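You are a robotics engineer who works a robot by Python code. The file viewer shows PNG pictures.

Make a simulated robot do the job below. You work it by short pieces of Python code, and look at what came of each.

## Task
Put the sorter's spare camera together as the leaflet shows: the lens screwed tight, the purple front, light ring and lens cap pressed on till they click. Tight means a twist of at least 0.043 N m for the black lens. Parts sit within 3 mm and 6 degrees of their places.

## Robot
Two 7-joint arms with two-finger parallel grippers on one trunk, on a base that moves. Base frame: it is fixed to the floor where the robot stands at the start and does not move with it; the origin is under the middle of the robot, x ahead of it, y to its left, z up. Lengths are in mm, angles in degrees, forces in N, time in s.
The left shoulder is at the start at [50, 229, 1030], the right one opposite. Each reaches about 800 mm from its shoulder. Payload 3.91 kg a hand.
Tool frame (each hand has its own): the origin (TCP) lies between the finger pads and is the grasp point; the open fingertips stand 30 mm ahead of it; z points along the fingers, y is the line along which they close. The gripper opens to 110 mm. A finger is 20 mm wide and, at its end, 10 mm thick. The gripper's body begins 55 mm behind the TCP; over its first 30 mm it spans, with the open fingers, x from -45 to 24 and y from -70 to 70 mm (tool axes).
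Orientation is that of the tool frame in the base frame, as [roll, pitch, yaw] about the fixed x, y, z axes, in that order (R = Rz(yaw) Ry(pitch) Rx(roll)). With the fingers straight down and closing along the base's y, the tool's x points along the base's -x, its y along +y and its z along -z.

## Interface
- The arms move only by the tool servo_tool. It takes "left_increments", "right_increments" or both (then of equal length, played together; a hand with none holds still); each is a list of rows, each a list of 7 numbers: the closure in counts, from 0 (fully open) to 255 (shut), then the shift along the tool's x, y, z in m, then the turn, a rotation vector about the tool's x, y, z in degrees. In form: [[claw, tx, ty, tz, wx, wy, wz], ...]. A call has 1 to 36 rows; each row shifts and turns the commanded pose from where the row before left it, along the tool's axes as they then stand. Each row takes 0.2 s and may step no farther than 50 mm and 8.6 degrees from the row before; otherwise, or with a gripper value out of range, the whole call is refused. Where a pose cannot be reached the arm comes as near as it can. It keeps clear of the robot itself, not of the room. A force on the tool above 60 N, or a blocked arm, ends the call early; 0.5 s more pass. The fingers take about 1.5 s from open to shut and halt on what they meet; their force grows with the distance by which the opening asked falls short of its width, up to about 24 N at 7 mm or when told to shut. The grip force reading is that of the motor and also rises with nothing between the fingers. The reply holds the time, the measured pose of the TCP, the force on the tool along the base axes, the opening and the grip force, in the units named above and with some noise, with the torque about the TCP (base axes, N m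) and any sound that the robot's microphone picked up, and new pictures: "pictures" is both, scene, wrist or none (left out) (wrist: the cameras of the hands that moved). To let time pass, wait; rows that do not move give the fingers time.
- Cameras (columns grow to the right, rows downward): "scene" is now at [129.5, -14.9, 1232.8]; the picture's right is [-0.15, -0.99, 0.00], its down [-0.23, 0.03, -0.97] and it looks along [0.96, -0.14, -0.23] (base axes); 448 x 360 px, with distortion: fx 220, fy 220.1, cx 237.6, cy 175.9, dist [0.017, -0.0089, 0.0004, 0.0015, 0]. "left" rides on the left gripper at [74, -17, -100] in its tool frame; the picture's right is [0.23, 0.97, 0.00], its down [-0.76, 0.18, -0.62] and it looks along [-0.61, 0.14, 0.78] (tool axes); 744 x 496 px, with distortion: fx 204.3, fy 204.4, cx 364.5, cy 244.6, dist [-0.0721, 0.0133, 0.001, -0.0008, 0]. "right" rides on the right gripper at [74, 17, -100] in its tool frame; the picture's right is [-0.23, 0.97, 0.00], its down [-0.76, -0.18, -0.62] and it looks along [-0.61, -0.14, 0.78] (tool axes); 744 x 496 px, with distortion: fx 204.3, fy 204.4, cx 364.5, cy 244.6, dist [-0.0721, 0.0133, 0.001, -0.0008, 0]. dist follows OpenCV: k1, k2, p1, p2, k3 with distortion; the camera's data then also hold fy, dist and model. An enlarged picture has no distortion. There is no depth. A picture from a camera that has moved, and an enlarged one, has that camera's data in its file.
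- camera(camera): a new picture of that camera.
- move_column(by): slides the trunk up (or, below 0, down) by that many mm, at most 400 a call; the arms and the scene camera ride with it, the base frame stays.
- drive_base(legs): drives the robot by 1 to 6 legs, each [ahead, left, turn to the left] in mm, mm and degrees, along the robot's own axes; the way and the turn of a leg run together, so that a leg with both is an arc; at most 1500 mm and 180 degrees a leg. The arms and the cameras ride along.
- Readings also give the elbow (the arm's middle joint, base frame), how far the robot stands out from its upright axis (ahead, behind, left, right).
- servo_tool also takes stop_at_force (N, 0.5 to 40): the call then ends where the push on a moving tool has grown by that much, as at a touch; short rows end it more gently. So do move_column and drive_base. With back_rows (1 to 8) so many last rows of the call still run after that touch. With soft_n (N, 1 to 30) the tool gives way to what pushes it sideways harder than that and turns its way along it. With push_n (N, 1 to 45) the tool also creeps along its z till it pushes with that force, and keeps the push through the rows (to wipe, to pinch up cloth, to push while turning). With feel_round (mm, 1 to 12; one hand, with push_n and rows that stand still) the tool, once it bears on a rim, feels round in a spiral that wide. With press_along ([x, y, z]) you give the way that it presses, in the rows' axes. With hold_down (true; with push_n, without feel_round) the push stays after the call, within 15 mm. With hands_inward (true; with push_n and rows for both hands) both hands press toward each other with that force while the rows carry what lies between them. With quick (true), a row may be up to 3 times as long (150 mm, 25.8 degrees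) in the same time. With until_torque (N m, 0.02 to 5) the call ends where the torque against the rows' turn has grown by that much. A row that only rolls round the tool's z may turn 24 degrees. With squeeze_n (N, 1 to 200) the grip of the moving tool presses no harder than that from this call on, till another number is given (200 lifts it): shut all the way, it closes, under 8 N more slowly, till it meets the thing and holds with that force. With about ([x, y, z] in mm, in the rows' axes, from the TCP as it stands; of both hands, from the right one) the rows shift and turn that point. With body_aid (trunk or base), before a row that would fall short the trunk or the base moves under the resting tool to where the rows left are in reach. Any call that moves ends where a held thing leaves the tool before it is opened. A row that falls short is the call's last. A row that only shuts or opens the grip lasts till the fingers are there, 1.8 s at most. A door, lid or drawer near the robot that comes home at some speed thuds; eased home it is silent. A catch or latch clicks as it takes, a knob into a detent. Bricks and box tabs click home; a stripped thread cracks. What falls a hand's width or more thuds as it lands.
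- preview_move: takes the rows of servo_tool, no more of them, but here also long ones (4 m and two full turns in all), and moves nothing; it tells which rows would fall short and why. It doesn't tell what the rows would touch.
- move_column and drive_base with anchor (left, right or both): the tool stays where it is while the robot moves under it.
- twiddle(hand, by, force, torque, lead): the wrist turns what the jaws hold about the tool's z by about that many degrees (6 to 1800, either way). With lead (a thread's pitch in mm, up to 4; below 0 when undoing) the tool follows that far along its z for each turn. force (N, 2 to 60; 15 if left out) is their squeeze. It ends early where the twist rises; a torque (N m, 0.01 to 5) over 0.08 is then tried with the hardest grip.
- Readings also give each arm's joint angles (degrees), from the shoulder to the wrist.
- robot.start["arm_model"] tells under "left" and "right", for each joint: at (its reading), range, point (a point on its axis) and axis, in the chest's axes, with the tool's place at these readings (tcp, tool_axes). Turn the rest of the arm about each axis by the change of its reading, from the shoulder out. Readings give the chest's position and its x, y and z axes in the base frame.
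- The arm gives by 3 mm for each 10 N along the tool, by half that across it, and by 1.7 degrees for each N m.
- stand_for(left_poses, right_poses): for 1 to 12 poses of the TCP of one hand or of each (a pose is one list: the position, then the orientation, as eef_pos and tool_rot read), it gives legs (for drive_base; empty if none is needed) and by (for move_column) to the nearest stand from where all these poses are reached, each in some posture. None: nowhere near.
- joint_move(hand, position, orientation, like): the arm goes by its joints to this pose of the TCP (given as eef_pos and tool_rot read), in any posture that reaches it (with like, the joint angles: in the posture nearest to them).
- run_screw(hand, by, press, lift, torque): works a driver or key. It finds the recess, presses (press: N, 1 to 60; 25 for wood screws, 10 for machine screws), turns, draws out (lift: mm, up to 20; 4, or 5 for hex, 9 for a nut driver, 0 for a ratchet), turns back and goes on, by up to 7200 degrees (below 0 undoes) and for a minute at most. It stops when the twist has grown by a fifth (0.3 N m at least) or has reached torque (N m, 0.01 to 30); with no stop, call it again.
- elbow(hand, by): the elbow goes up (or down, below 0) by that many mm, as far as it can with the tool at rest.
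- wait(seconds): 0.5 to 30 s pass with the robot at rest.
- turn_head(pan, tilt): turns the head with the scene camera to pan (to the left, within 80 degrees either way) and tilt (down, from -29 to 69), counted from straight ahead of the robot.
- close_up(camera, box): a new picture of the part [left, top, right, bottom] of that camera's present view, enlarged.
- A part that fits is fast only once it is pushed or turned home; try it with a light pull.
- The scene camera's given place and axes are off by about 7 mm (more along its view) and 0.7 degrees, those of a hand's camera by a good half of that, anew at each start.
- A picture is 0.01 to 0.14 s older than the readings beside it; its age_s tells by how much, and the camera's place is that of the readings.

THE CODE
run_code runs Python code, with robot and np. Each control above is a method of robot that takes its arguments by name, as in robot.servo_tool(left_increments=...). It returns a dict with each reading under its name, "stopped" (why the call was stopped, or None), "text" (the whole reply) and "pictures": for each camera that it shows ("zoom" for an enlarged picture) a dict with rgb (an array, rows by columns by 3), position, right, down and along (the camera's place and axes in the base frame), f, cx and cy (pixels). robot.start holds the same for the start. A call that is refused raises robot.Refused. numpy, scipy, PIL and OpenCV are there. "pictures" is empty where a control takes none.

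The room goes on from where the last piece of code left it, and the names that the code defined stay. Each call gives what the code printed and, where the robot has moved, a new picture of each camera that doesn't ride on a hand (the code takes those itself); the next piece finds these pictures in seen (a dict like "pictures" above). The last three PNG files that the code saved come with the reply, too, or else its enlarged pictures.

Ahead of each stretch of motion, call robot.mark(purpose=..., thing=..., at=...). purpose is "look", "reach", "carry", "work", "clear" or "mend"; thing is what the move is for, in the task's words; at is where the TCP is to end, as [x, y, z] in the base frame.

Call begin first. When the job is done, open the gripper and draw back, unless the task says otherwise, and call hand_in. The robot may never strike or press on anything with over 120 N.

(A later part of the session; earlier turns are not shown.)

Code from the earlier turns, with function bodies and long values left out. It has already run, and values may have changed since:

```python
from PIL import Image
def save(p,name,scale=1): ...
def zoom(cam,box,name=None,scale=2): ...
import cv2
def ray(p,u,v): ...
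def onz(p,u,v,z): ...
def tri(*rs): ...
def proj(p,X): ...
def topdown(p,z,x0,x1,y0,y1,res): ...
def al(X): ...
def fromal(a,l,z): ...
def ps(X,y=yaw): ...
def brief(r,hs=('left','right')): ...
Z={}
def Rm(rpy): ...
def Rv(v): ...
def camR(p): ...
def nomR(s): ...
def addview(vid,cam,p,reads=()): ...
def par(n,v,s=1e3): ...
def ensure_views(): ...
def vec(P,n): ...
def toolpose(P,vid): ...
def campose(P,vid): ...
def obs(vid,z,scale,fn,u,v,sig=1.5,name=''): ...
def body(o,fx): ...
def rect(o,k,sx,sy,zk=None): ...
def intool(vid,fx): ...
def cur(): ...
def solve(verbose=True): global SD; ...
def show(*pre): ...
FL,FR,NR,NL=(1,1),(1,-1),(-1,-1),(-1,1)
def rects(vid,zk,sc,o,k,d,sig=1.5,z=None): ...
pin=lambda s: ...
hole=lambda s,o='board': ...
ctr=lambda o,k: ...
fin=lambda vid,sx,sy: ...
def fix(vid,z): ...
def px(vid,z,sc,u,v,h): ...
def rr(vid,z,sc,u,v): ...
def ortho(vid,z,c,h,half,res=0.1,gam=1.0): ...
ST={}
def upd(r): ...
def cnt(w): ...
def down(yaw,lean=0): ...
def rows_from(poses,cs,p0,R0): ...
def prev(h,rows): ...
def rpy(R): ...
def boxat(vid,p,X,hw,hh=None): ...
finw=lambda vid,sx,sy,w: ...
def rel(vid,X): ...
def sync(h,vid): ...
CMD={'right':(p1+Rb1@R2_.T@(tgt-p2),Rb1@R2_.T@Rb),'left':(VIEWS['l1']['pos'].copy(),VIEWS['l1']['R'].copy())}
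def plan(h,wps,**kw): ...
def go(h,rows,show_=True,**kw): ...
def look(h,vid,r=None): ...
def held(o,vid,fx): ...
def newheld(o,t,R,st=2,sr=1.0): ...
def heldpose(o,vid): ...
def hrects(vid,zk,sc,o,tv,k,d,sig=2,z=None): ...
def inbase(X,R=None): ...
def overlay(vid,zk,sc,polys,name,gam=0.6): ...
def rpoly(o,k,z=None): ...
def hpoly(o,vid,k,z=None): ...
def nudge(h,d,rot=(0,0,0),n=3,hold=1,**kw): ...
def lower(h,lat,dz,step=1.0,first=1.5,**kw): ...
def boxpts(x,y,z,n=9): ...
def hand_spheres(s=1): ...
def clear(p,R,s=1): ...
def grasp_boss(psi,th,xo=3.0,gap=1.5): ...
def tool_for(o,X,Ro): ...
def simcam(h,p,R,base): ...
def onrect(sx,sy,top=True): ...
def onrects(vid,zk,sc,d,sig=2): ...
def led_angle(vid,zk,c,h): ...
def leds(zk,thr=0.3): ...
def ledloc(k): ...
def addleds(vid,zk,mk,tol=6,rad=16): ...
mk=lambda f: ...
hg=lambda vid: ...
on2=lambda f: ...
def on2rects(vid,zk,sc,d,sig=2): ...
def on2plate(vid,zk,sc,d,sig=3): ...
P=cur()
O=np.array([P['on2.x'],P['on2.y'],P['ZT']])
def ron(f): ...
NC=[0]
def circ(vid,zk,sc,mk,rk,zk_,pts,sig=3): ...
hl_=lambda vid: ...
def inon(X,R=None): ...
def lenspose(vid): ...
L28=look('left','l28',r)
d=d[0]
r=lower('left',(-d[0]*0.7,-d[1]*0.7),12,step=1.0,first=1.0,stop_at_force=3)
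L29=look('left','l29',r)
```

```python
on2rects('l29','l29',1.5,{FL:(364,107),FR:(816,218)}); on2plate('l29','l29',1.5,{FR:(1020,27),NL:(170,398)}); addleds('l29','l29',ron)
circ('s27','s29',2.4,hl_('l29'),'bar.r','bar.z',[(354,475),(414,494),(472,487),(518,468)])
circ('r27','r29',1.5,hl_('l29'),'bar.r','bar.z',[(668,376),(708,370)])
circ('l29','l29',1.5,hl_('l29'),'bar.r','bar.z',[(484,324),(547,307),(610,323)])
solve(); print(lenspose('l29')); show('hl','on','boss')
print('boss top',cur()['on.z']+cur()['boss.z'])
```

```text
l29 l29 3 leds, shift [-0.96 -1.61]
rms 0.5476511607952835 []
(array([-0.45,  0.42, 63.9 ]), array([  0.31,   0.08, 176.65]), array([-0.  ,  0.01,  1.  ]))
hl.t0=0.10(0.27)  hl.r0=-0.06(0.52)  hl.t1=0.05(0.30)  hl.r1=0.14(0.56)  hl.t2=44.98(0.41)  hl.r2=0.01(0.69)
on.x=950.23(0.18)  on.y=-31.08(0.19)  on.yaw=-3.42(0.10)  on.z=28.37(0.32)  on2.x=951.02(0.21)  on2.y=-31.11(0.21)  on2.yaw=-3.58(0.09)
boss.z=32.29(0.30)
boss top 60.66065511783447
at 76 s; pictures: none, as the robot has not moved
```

```python
p,R=CMD['left']; d=R.T@(Rv([0,0,P['on2.yaw']])@np.array([0.55,-0.5,0]))/1000
rows=[[255,float(d[0]/2),float(d[1]/2),0,0,0,0]]*2+[[255,0,0,0,0,0,0]]*3
r=go('left',rows,push_n=4)
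L30=look('left','l30',r); print(lenspose('l30'))
Z['l30']=zoom('left',boxat('l30',L30,O+[0,0,62],100),'a.png',1.5)
Z['s30']=zoom('scene',[80,134,146,187],'b.png',2.4)
```

```text
t 77.1 stopped None
left [951.2, -31.2, 898.2] [179.9, 0.1, -3.4] F [0.6, 1.0, 8.0] T [0.05, 0.1, 0.04] w 26.9 g 13.7 elb [734.4, 177.0, 1091.0] q [115.6, 63.8, -110.1, 112.8, -78.6, 88.5, 44.1]
cmd [951.2 -31.2 898.2] [179.9   0.1  -3.4]
["left joints allow a turn about the tool's z of: [210.0, -130.0]"]
l30 [951.46 -31.65 897.65] [179.95  -0.01  -3.39]
(array([ 0.55, -0.59, 60.98]), array([  0.11,   0.15, 176.6 ]), array([-0.,  0.,  1.]))
at 77 s; pictures: scene, a.png, b.png
```

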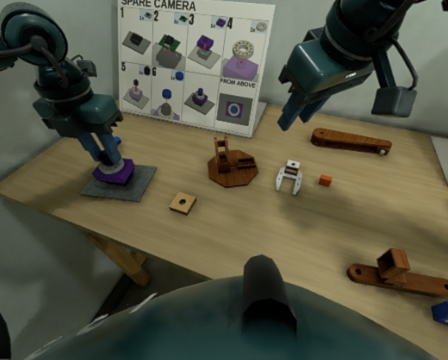

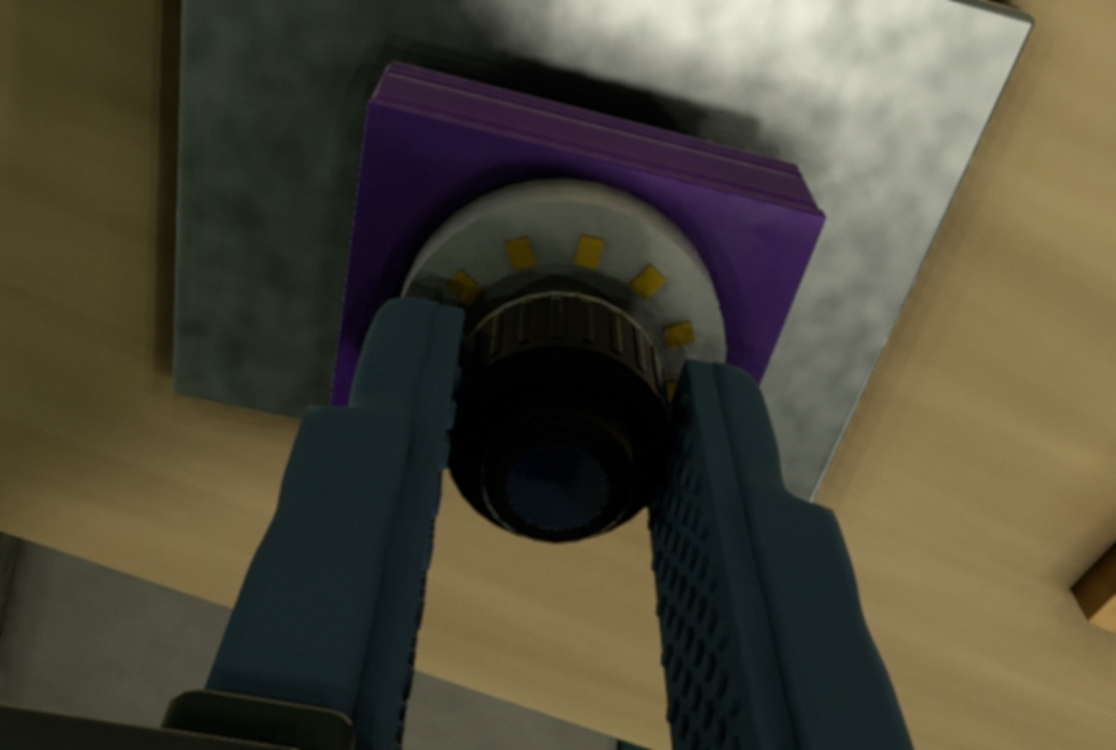

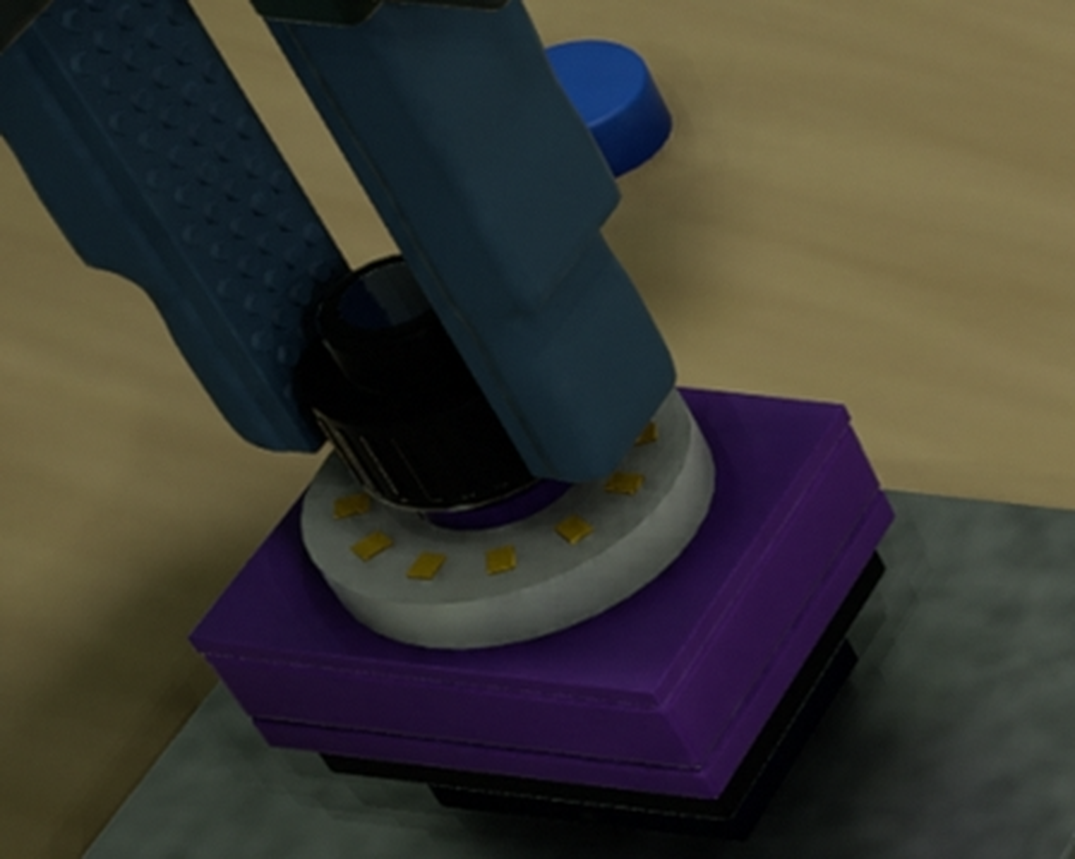

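```python
robot.mark(purpose='work',thing='black lens',at=[951.,-31.,894.])
an=[6,12]+[17]*10+[9,3]
rows=[[255,0,0,0,0,0,a] for a in an]+[[255,0,0,0,0,0,0]]*2
print(sum(an)); prev('left',rows)
r=go('left',rows,push_n=3,until_torque=0.08)
L31=look('left','l31',r); print(lenspose('l31'))
Z['l31']=zoom('left',boxat('l31',L31,O+[0,0,62],100),'a.png',1.5)
Z['s31']=zoom('scene',[80,134,146,187],'b.png',2.4)
Z['r31']=zoom('right',[495,168,579,224],'c.png',1.5)
```

```text
200
every row is in reach
t 80.5 stopped None
left [950.4, -31.0, 897.1] [180.0, -0.2, 156.6] F [-2.6, -1.0, 1.5] T [-0.06, 0.01, -0.03] w 26.9 g 13.0 elb [739.0, 179.9, 1060.9] q [102.1, 65.0, -93.9, 112.9, -82.5, 94.6, -154.9]
cmd [950.4 -31.  897.1] [180.   -0.2 156.6]
["left joints allow a turn about the tool's z of: [10.0, -320.0]"]
l31 [949.76 -31.4  896.66] [-179.92   -0.04  156.48]
(array([-1.34, -0.35, 59.99]), array([ -0.02,   0.19, -23.53]), array([ 0., -0.,  1.]))
at 81 s; pictures: scene, a.png, b.png, c.png
```

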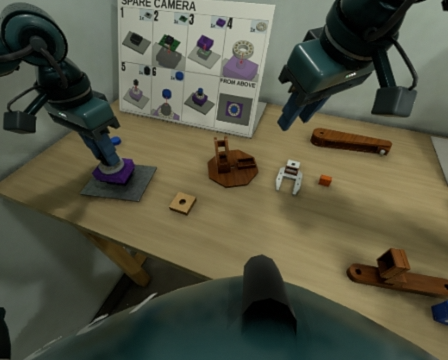

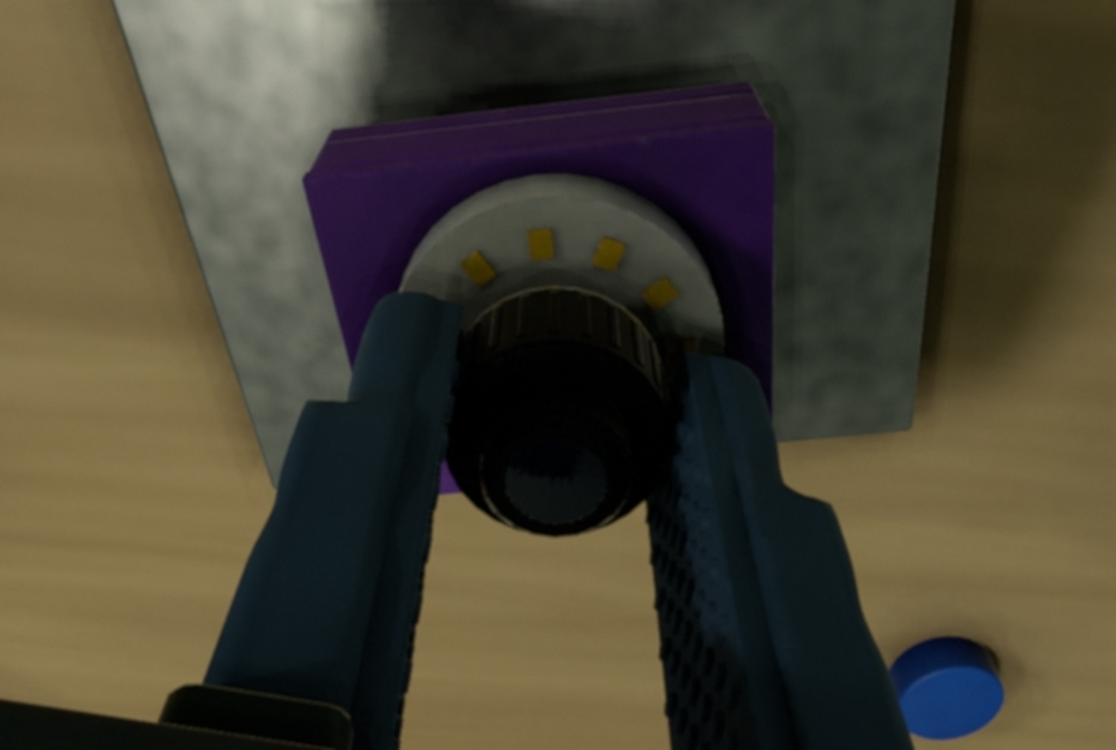

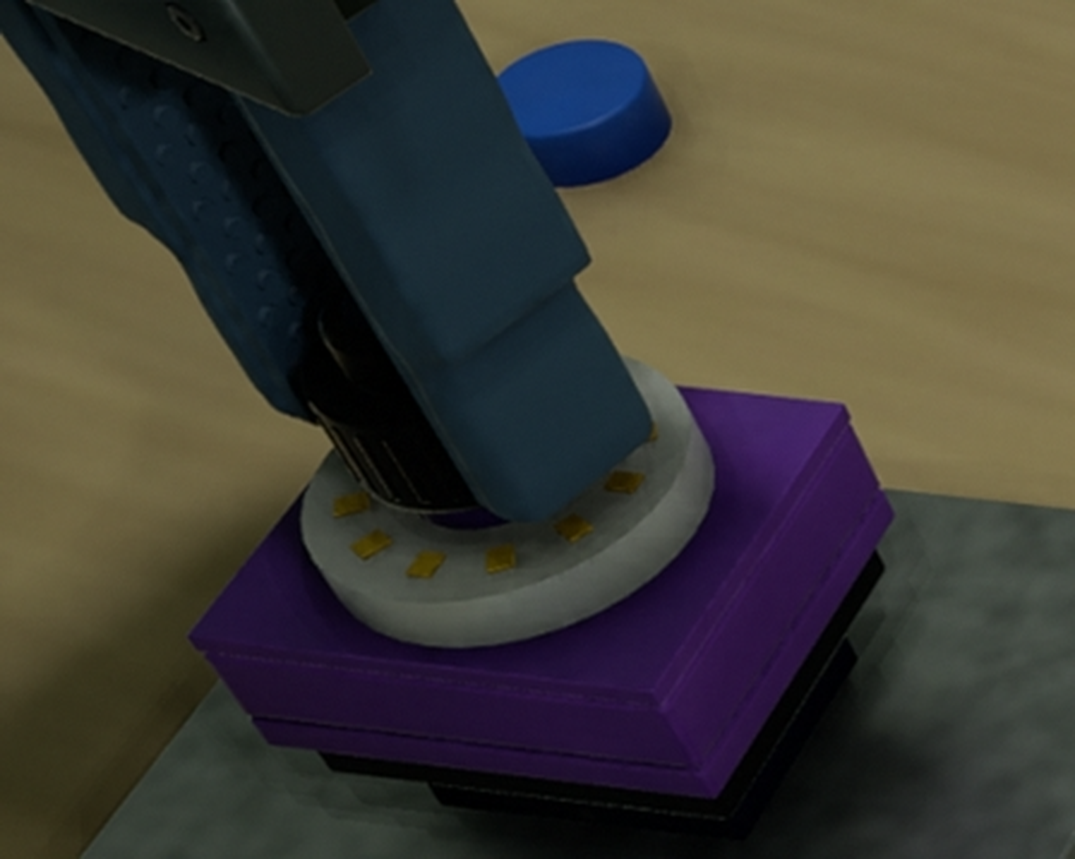

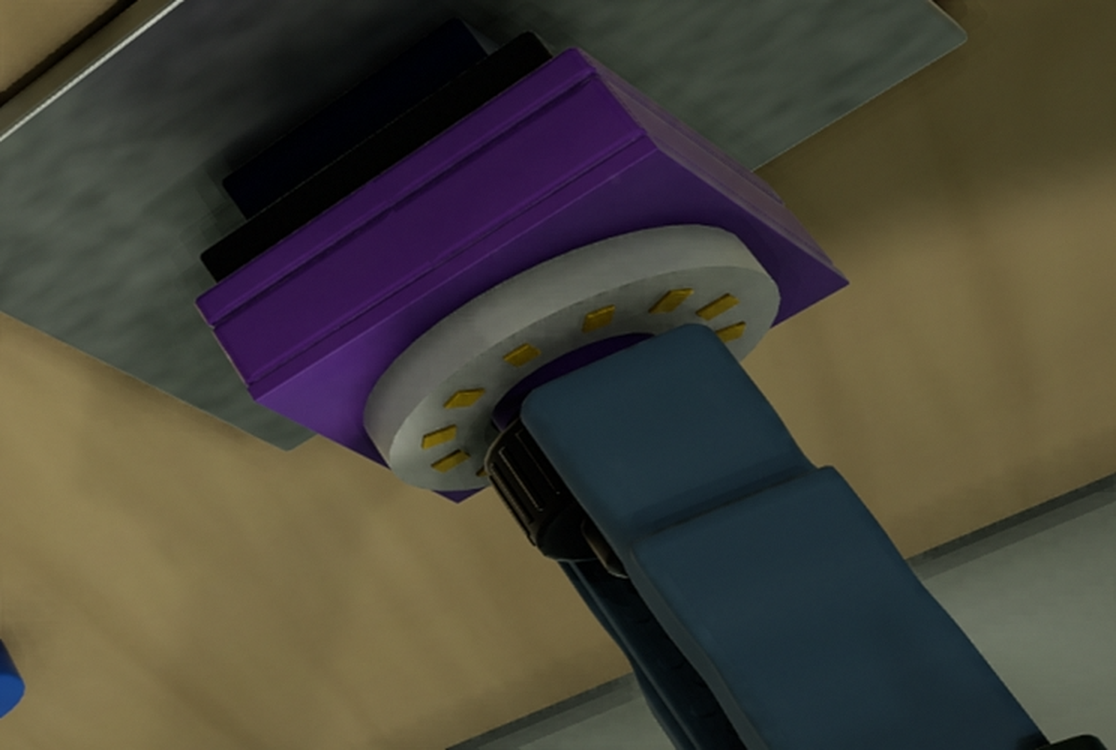

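```python
def crop(zk,b,sc,g=.5):
    im=Z[zk]['rgb'][b[1]:b[3],b[0]:b[2]]; return cv2.resize((255*(im/255.)**g).astype(np.uint8),None,fx=sc,fy=sc,interpolation=cv2.INTER_CUBIC)
b=(115,125,205,230)
Image.fromarray(np.hstack([crop('s30',b,6),crop('s31',b,6)])).save('a.png')
for k in ('s30','s31'):
    g=Z[k]['rgb'].astype(float)
    print(k,[round(float(x),1) for x in g[205:222,176:180].mean((1,2))])
q=fix('s27',Z['s30']); P=cur(); O=np.array([P['on2.x'],P['on2.y'],P['ZT']]); print(proj(q,[O+[0,0,65],O+[0,0,64]]))
```

```text
s30 [5.7, 5.2, 5.3, 4.1, 2.1, 1.0, 9.8, 31.1, 26.8, 16.6, 16.2, 18.7, 24.7, 28.2, 29.5, 29.9, 32.9]
s31 [1.5, 1.6, 0.8, 4.8, 14.2, 3.6, 1.3, 22.7, 44.5, 24.0, 16.2, 21.5, 26.6, 29.4, 29.7, 32.0, 32.6]
[[198.09 177.99]
 [199.52 180.37]]
at 81 s; pictures: a.png
```

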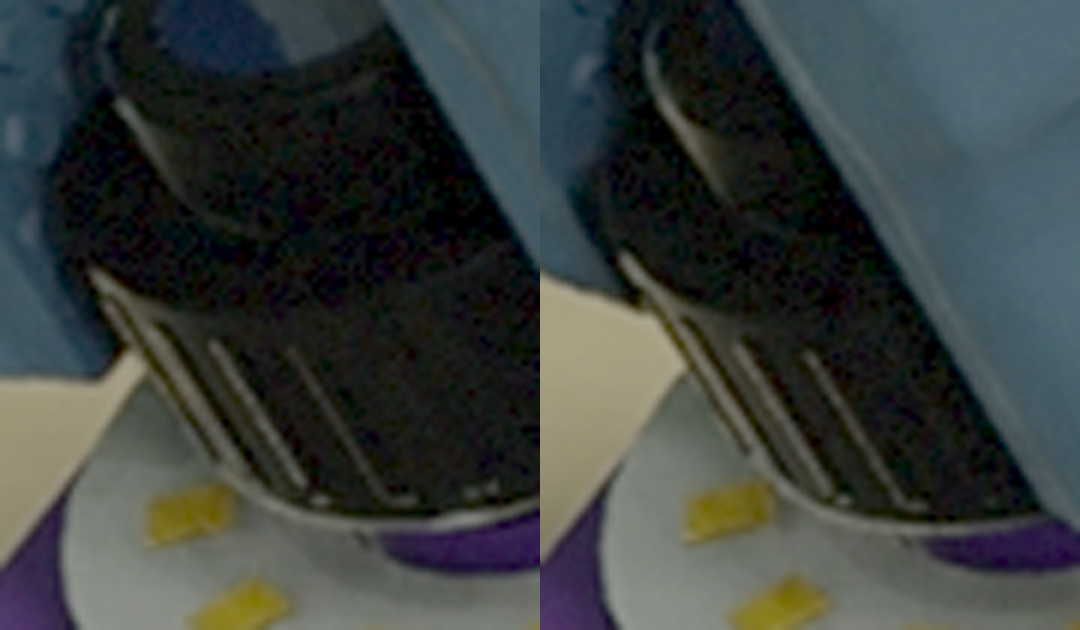

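```python
def showr(r,h='left'):
    upd(r); brief(r,(h,)); ex=[l for l in r['text'].split('\n') if not l.startswith(('time','left_','right_','trunk','robot x','stands','chest','head'))]; print(ex)
    CMD[h]=(ST[h]['pos'].copy(),ST[h]['R'].copy()); ST[h]['c']=cnt(r[h+'_gripper_width'])
r=robot.twiddle(hand='left',by=720,force=6,torque=0.06,lead=0.6); showr(r)
L32=look('left','l32',r)
Z['l32']=zoom('left',boxat('l32',L32,O+[0,0,62],100),'a.png',1.5)
Z['s32']=zoom('scene',[80,134,146,187],'b.png',2.4)
Z['r32']=zoom('right',[495,168,579,224],'c.png',1.5)
```

```text
t 134.8 stopped None
left [948.5, -30.6, 895.8] [179.6, -0.5, -24.3] F [-0.2, 0.2, -0.2] T [0.04, -0.03, -0.01] w 42.4 g 0.1 elb [751.1, 171.4, 982.2] q [69.4, 61.3, -54.1, 113.4, -92.1, 109.3, 24.8]
['fingers rolled: 720.0', 'strokes: 6']
l32 [949.01 -30.5  895.08] [179.62  -0.52 -24.43]
at 135 s; pictures: scene, a.png, b.png, c.png
```

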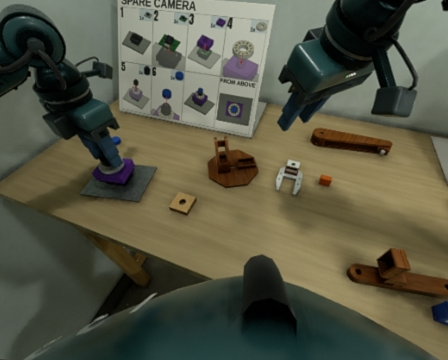

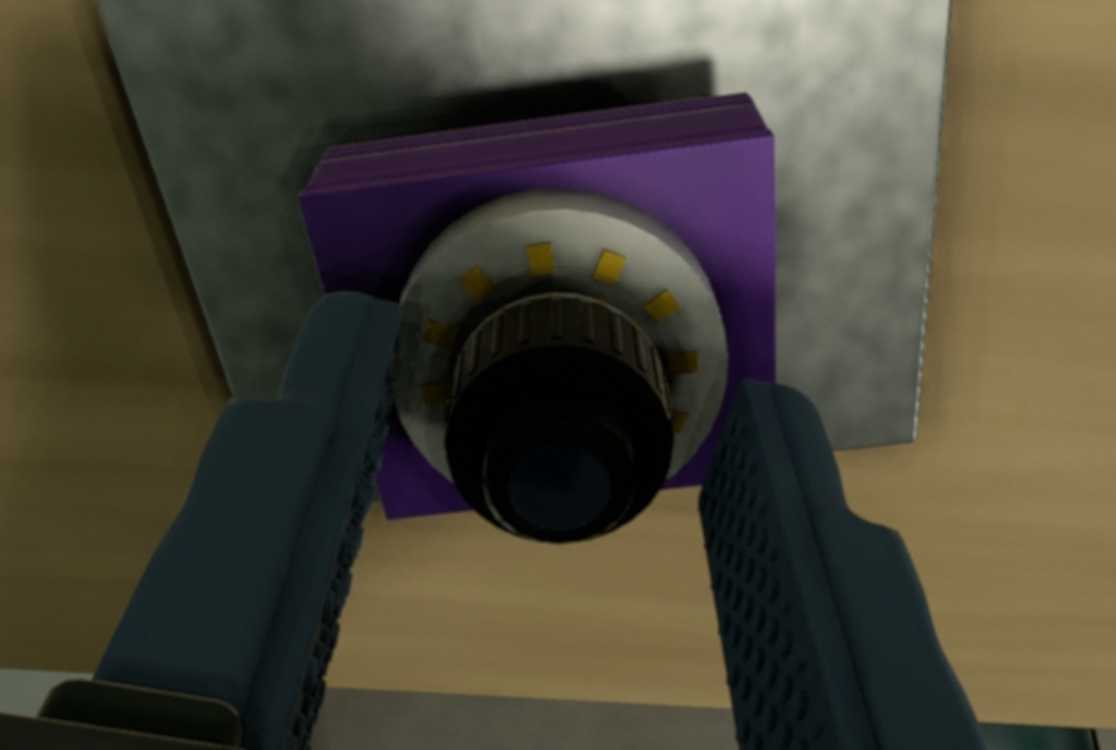

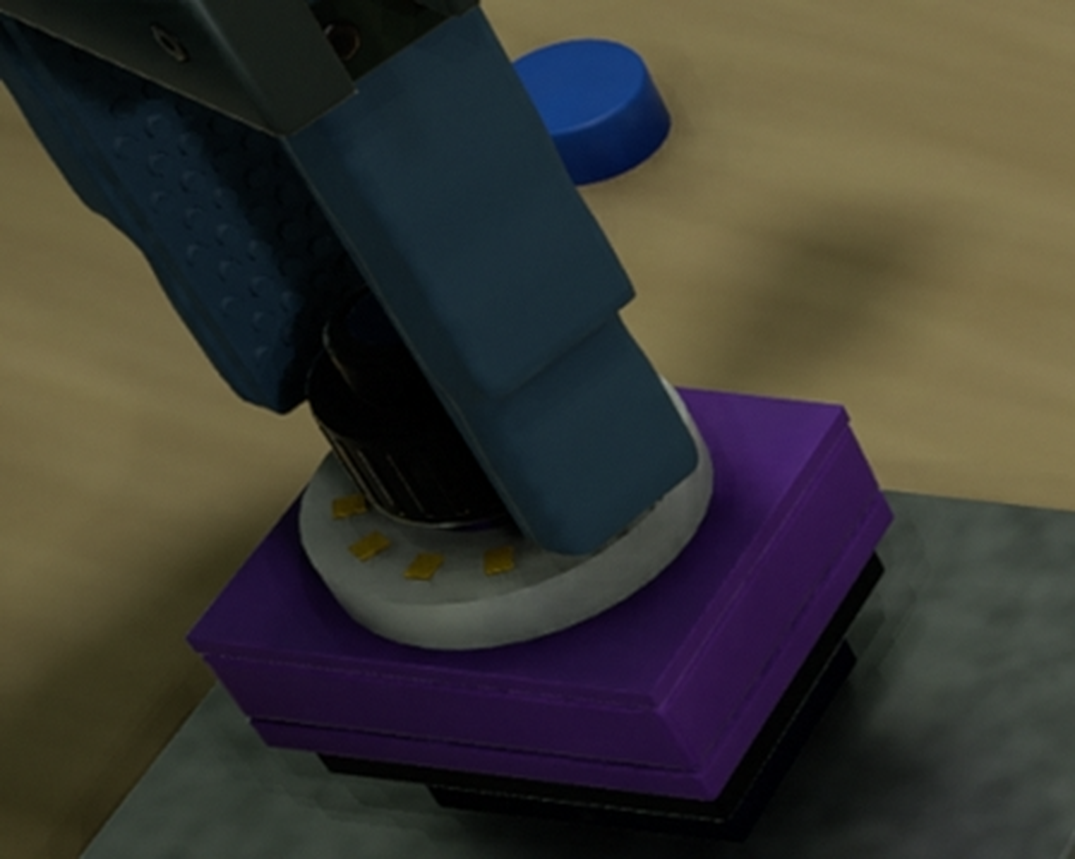

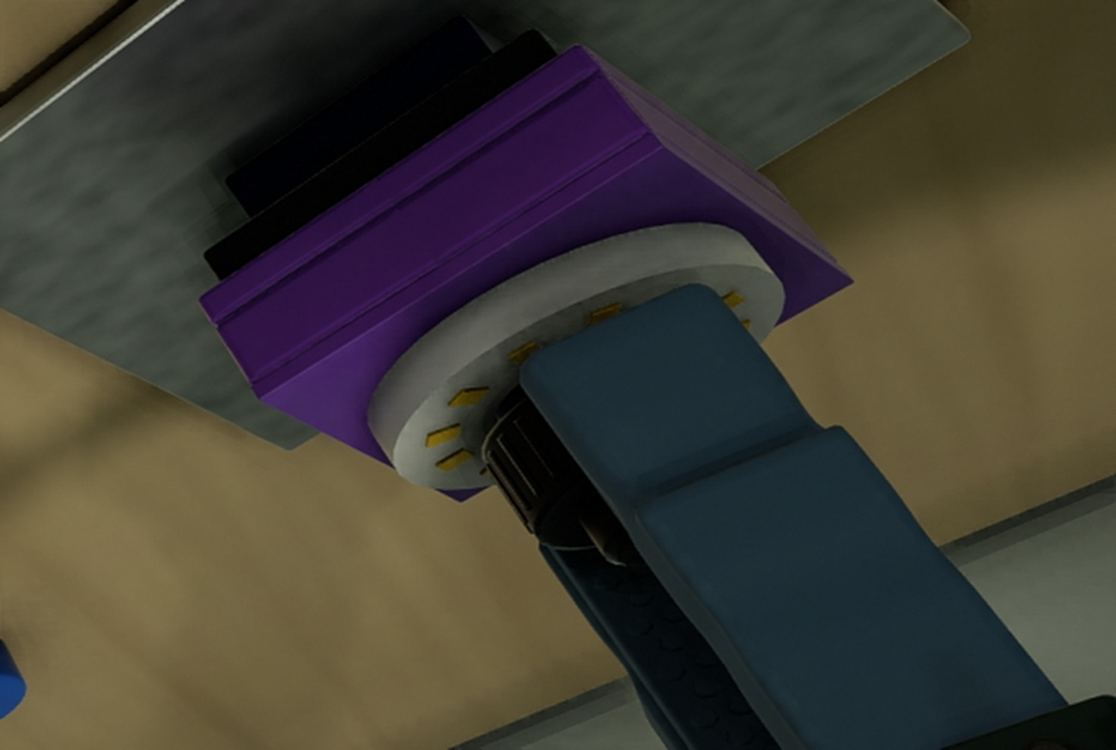

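```python
def newon(name):
    P=cur()
    for k in ('x','y','yaw'): par(f'{name}.{k}',P[ON[0]+'.'+k],1.5)
    ON[0]=name
ON=['on2']
def onb(f): return body(ON[0],f)
def onR(vid,zk,sc,d,sig=2):
    for c,(u,v) in d.items(): obs(vid,Z[zk],sc,onb(lambda P,c=c:(c[0]*P['lid.dx']/2,c[1]*P['lid.dy']/2,P['on.z']+P['lid.z'])),u,v,sig,f'on{c}')
def onP(vid,zk,sc,d,sig=3):
    for c,(u,v) in d.items(): obs(vid,Z[zk],sc,onb(lambda P,c=c:(c[0]*P['plate.dx']/2,c[1]*P['plate.dy']/2,P['plate.z'])),u,v,sig,f'pl{c}')
def ron(f):
    def g(P):
        l=Rv([0,0,P['ron.a']])@np.array(f(P)); return l+[P['ron.x'],P['ron.y'],P['ron.z']]
    return body(ON[0],g)
def inon(X,R=None):
    P=cur(); o=ON[0]; Rz=Rv([0,0,P[o+'.yaw']]); d=Rz.T@(X-np.array([P[o+'.x'],P[o+'.y'],P['ZT']]))
    return d if R is None else (d,rpy(Rz.T@R))
def Opos(): P=cur(); return np.array([P[ON[0]+'.x'],P[ON[0]+'.y'],P['ZT']])
# drop the free circle angles' cost by keeping the fit small
newon('on3'); addview('s32','scene',Z['s32']); addview('r32','right',Z['r32']); ensure_views()
onR('l32','l32',1.5,{FL:(299,196),FR:(774,135),NL:(386,520)}); onP('l32','l32',1.5,{NR:(915,441)})
onR('s32','s32',2.4,{FR:(844,405),NR:(654,696),NL:(186,638)})
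onR('r32','r32',1.5,{FR:(260,400),NR:(660,146),NL:(854,282),FL:(461,502)})
solve(False); addleds('l32','l32',ron); addleds('s32','s32',ron)
par('lz32',50.5,3)
def onlens(k): return lambda f:onb(lambda P:np.array(f(P))+[0,0,P[k]])
circ('l32','l32',1.5,onlens('lz32'),'bar.r','bar.z',[(492,311),(560,293),(625,311)])
circ('s32','s32',2.4,onlens('lz32'),'bar.r','bar.z',[(385,511),(440,526),(495,520)])
solve(); P=cur(); print('barrel bottom',P['lz32']+P['bar.z'],'boss top',P['on.z']+P['boss.z']); show('on3'); O=Opos(); print(O,toolpose(P,'l32')[0],rel('l32',O+[0,0,70]))
```

```text
l32 l32 3 leds, shift [-0.08  0.55]
s32 s32 3 leds, shift [-2.13  2.09]
rms 0.5720998611820107 []
barrel bottom 62.311899422534495 boss top 60.67280698684431
on3.x=950.16(0.35)  on3.y=-31.16(0.35)  on3.yaw=-3.93(0.14)
[950.16 -31.16 799.7 ] [949.28 -30.62 895.09] [ 0.79 -0.04 25.4 ]
at 135 s; pictures: none, as the robot has not moved
```

```python
def spin(total,step,c,lead=1.0):
    n=int(np.ceil(abs(total)/step))+1; w=np.ones(n); w[0]=w[-1]=0.5; a=total*w/w.sum()
    return [[float(c),0,0,float(x/360*lead/1000),0,0,float(x)] for x in a]
p,R=toolpose(cur(),'l32'); CMD['left']=(p,R)
yaw0=rpy(R)[2]+180
rows=plan('left',[(np.array([O[0],O[1],p[2]-0.5]),down(yaw0))],n=2,w=33,gspan=(0,1))+[[255,0,0,0,0,0,0]]
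r=go('left',rows,squeeze_n=5)
r=go('left',spin(160,16,255)+[[255,0,0,0,0,0,0]]*2,until_torque=0.06)
```

```text
t 136.8 stopped None
left [948.7, -30.9, 895.6] [-179.6, -0.1, -24.4] F [-2.9, -0.8, 0.5] T [-0.04, 0.04, 0.02] w 27.1 g 7.1 elb [751.1, 170.5, 986.5] q [71.5, 61.4, -56.8, 113.3, -91.9, 108.9, 25.1]
cmd [950.16 -31.16 894.59] [180.     0.   -24.43]
["left joints allow a turn about the tool's z of: [190.0, -140.0]"]
t 139.6 stopped None
left [951.6, -32.7, 894.8] [179.8, 0.3, 175.2] F [0.8, -0.1, 0.4] T [-0.01, -0.01, -0.01] w 27.1 g 6.9 elb [746.9, 174.1, 1001.1] q [76.0, 62.5, -62.3, 113.3, -90.4, 106.3, -135.1]
cmd [950.16 -31.16 894.15] [180.     0.   175.57]
["left joints allow a turn about the tool's z of: [30.0, -300.0]"]
at 140 s; pictures: scene
```

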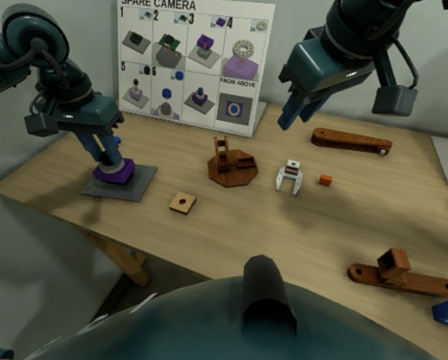

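```python
L33=look('left','l33',r)
Z['l33']=zoom('left',boxat('l33',L33,O+[0,0,62],100),'a.png',1.5)
Z['s33']=zoom('scene',[80,134,146,187],'b.png',2.4)
Z['r33']=zoom('right',[495,168,579,224],'c.png',1.5)
```

```text
l33 [951.08 -32.6  894.27] [179.87   0.32 175.16]
at 140 s; pictures: a.png, b.png, c.png
```

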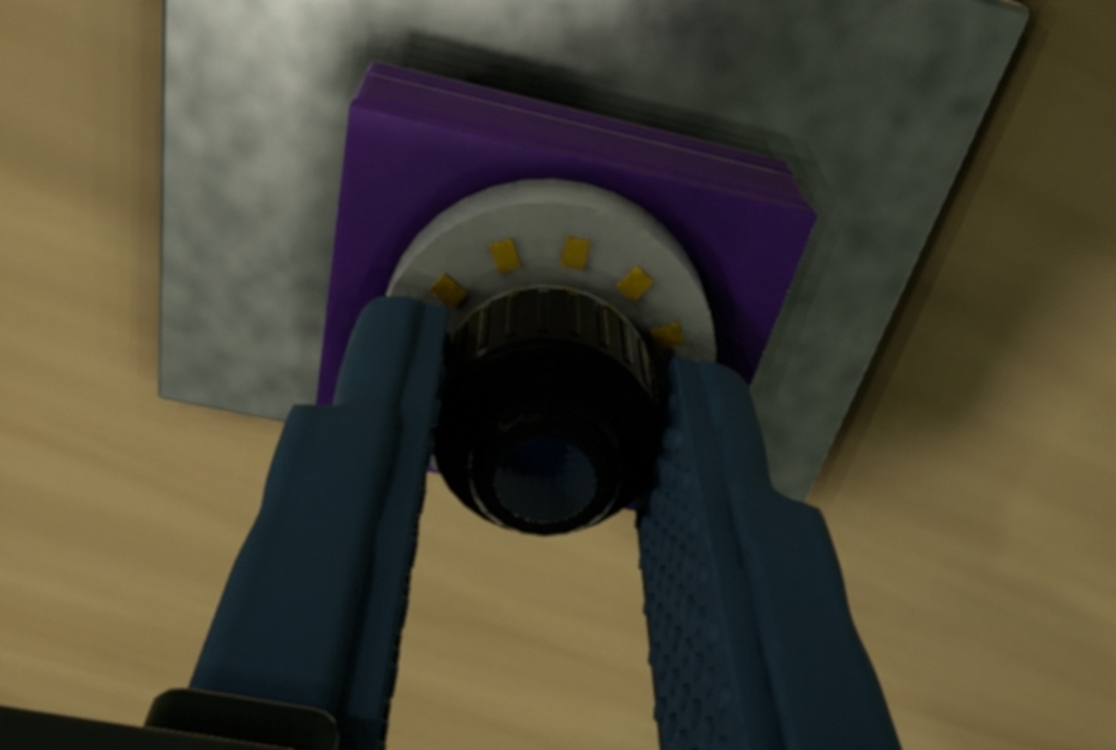

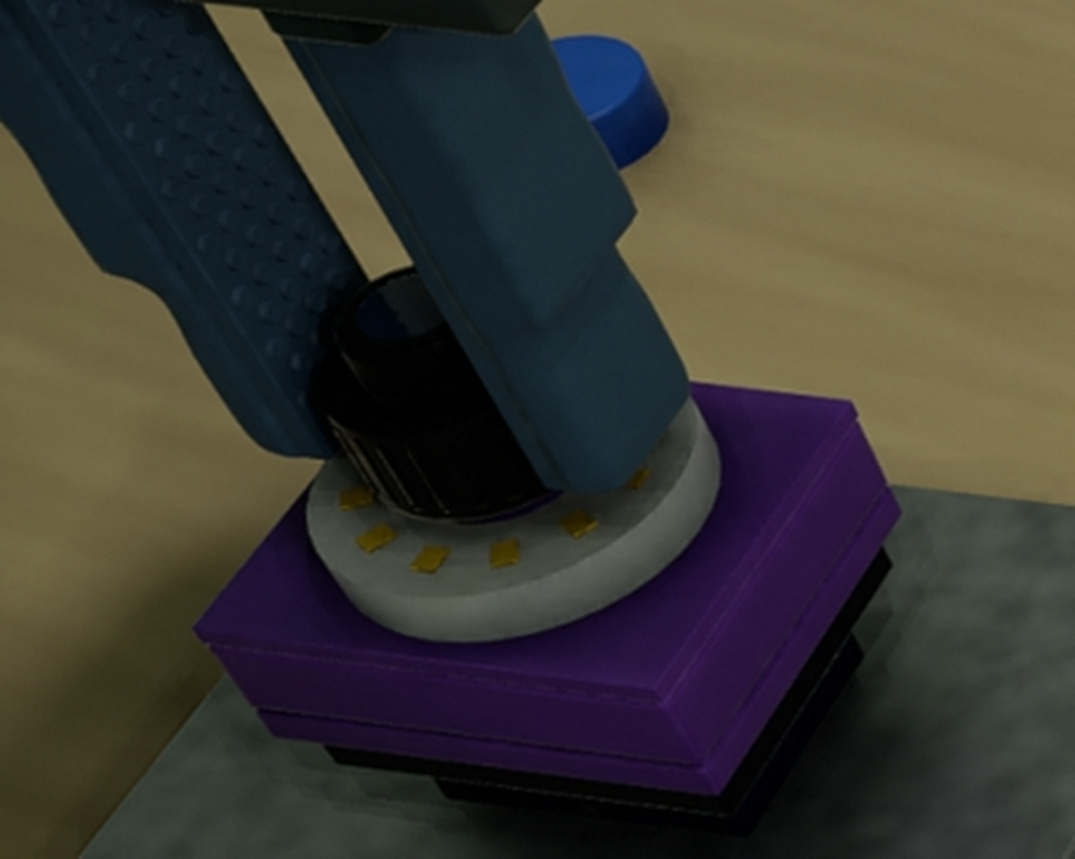

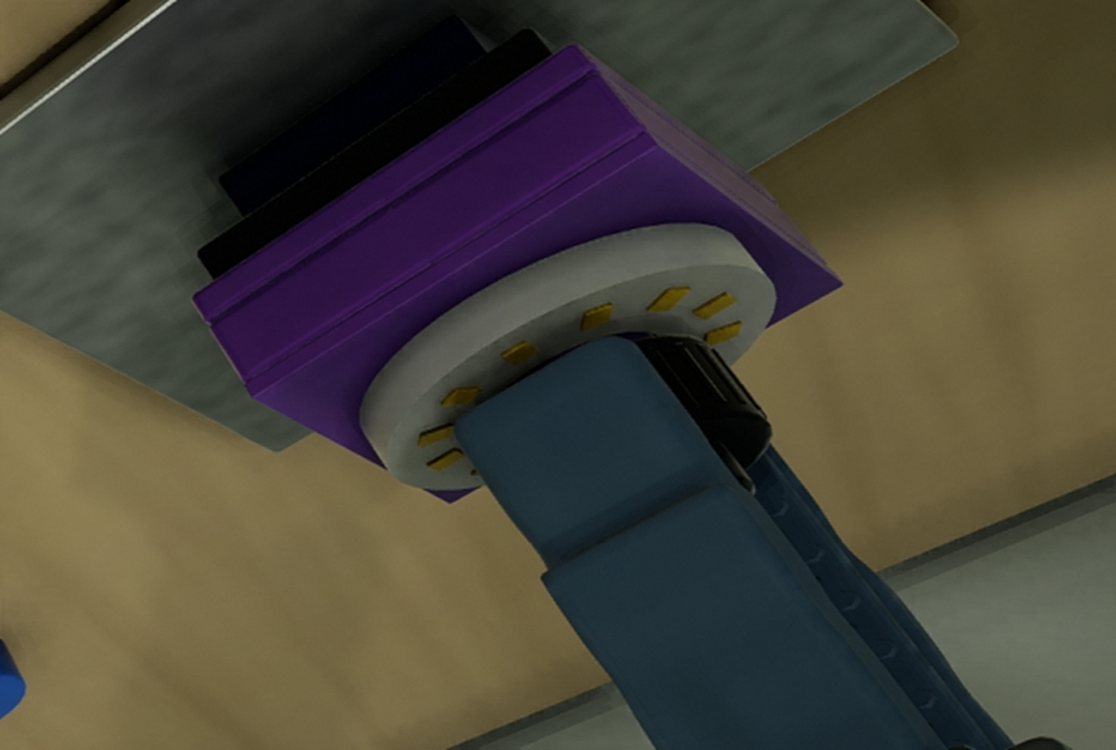

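```python
def stroke(back,fwd,step=15,tq=0.06,sq=5):
    c=cnt(38)
    r=go('left',[[c,0,0,0,0,0,0]]+spin(-back,22,c,lead=0)+[[255,0,0,0,0,0,0]],squeeze_n=sq)
    r=go('left',spin(fwd,step,255)+[[255,0,0,0,0,0,0]]*2,until_torque=tq)
    return r
r=stroke(245,245)
L34=look('left','l34',r)
Z['l34']=zoom('left',boxat('l34',L34,O+[0,0,62],100),'a.png',1.5)
Z['s34']=zoom('scene',[80,134,146,187],'b.png',2.4)
```

```text
t 144.1 stopped None
left [951.6, -30.7, 895.1] [-179.8, -0.2, 60.7] F [0.9, -0.7, 0.2] T [-0.02, 0.03, 0.0] w 27.6 g 2.8 elb [753.7, 174.0, 998.3] q [75.6, 62.3, -61.7, 112.8, -90.3, 107.0, 110.1]
cmd [950.16 -31.16 894.15] [180.    -0.    60.57]
["left joints allow a turn about the tool's z of: [280.0, -60.0]"]
t 148.7 stopped None
left [950.5, -30.9, 895.3] [179.9, 0.2, 175.6] F [-0.3, -0.2, -1.3] T [-0.04, 0.01, 0.03] w 27.6 g 3.7 elb [747.3, 176.7, 999.6] q [74.3, 62.5, -60.9, 113.3, -90.9, 106.5, -135.1]
cmd [950.16 -31.16 893.47] [180.     0.   175.57]
["left joints allow a turn about the tool's z of: [30.0, -300.0]"]
l34 [950.52 -31.   894.52] [179.94   0.18 175.53]
at 149 s; pictures: scene, a.png, b.png
```

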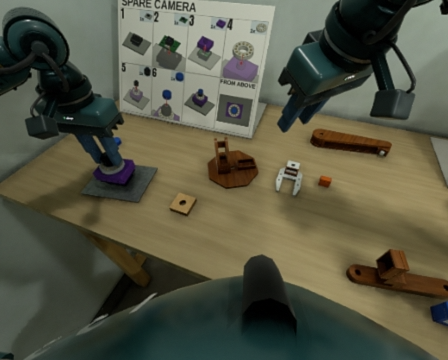

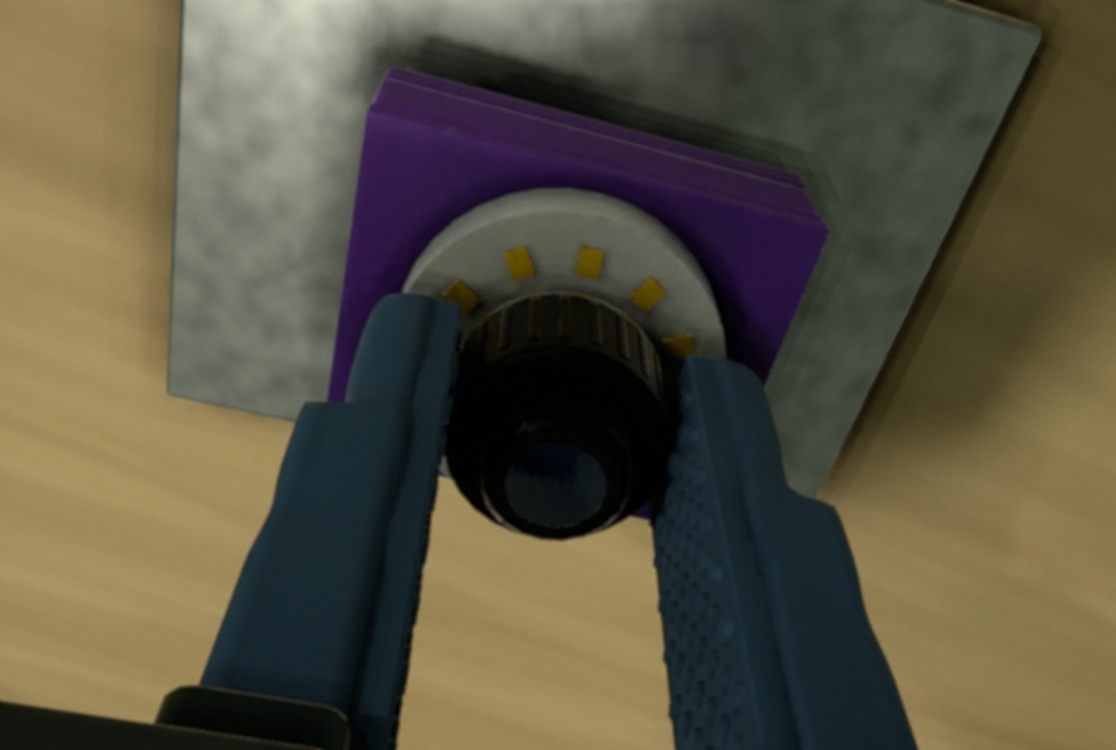

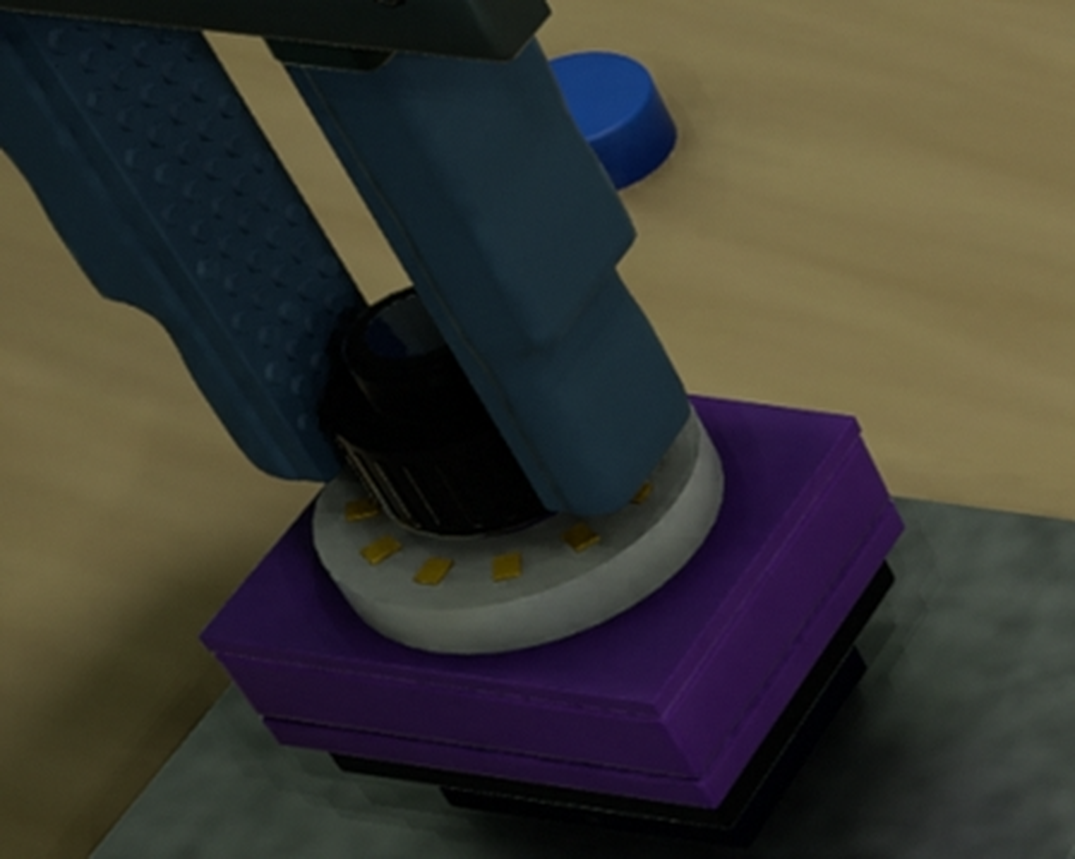

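```python
r=stroke(245,245,step=9,tq=0.06,sq=7)
L35=look('left','l35',r)
Z['l35']=zoom('left',boxat('l35',L35,O+[0,0,62],100),'a.png',1.5)
Z['s35']=zoom('scene',[80,134,146,187],'b.png',2.4)
```

```text
t 153.8 stopped None
left [951.5, -31.3, 897.0] [-179.9, -0.3, 60.5] F [0.2, 0.0, 2.8] T [0.03, 0.09, -0.02] w 27.4 g 6.7 elb [748.1, 173.2, 998.3] q [74.8, 62.1, -60.9, 113.1, -90.8, 107.1, 110.0]
cmd [950.16 -31.16 893.47] [180.    -0.    60.57]
["left joints allow a turn about the tool's z of: [280.0, -60.0]"]
t 157.1 stopped stopped in row 14 (left hand): the torque grew by the amount asked; the commanded pose is now the measured one
left [950.2, -29.4, 895.5] [-179.8, 0.1, -45.6] F [0.0, 0.1, -0.1] T [-0.04, 0.04, -0.09] w 27.4 g 6.6 elb [748.8, 173.5, 1000.9] q [74.4, 62.3, -60.7, 113.1, -91.0, 107.0, 3.7]
cmd [950.2 -29.4 895.5] [-179.8    0.1  -45.6]
["left joints allow a turn about the tool's z of: [170.0, -160.0]", 'stopped in row 14 (left hand): the torque grew by the amount asked; the commanded pose is now the measured one']
l35 [950.94 -29.63 895.22] [-179.9     0.06  -45.6 ]
at 157 s; pictures: scene, a.png, b.png
```

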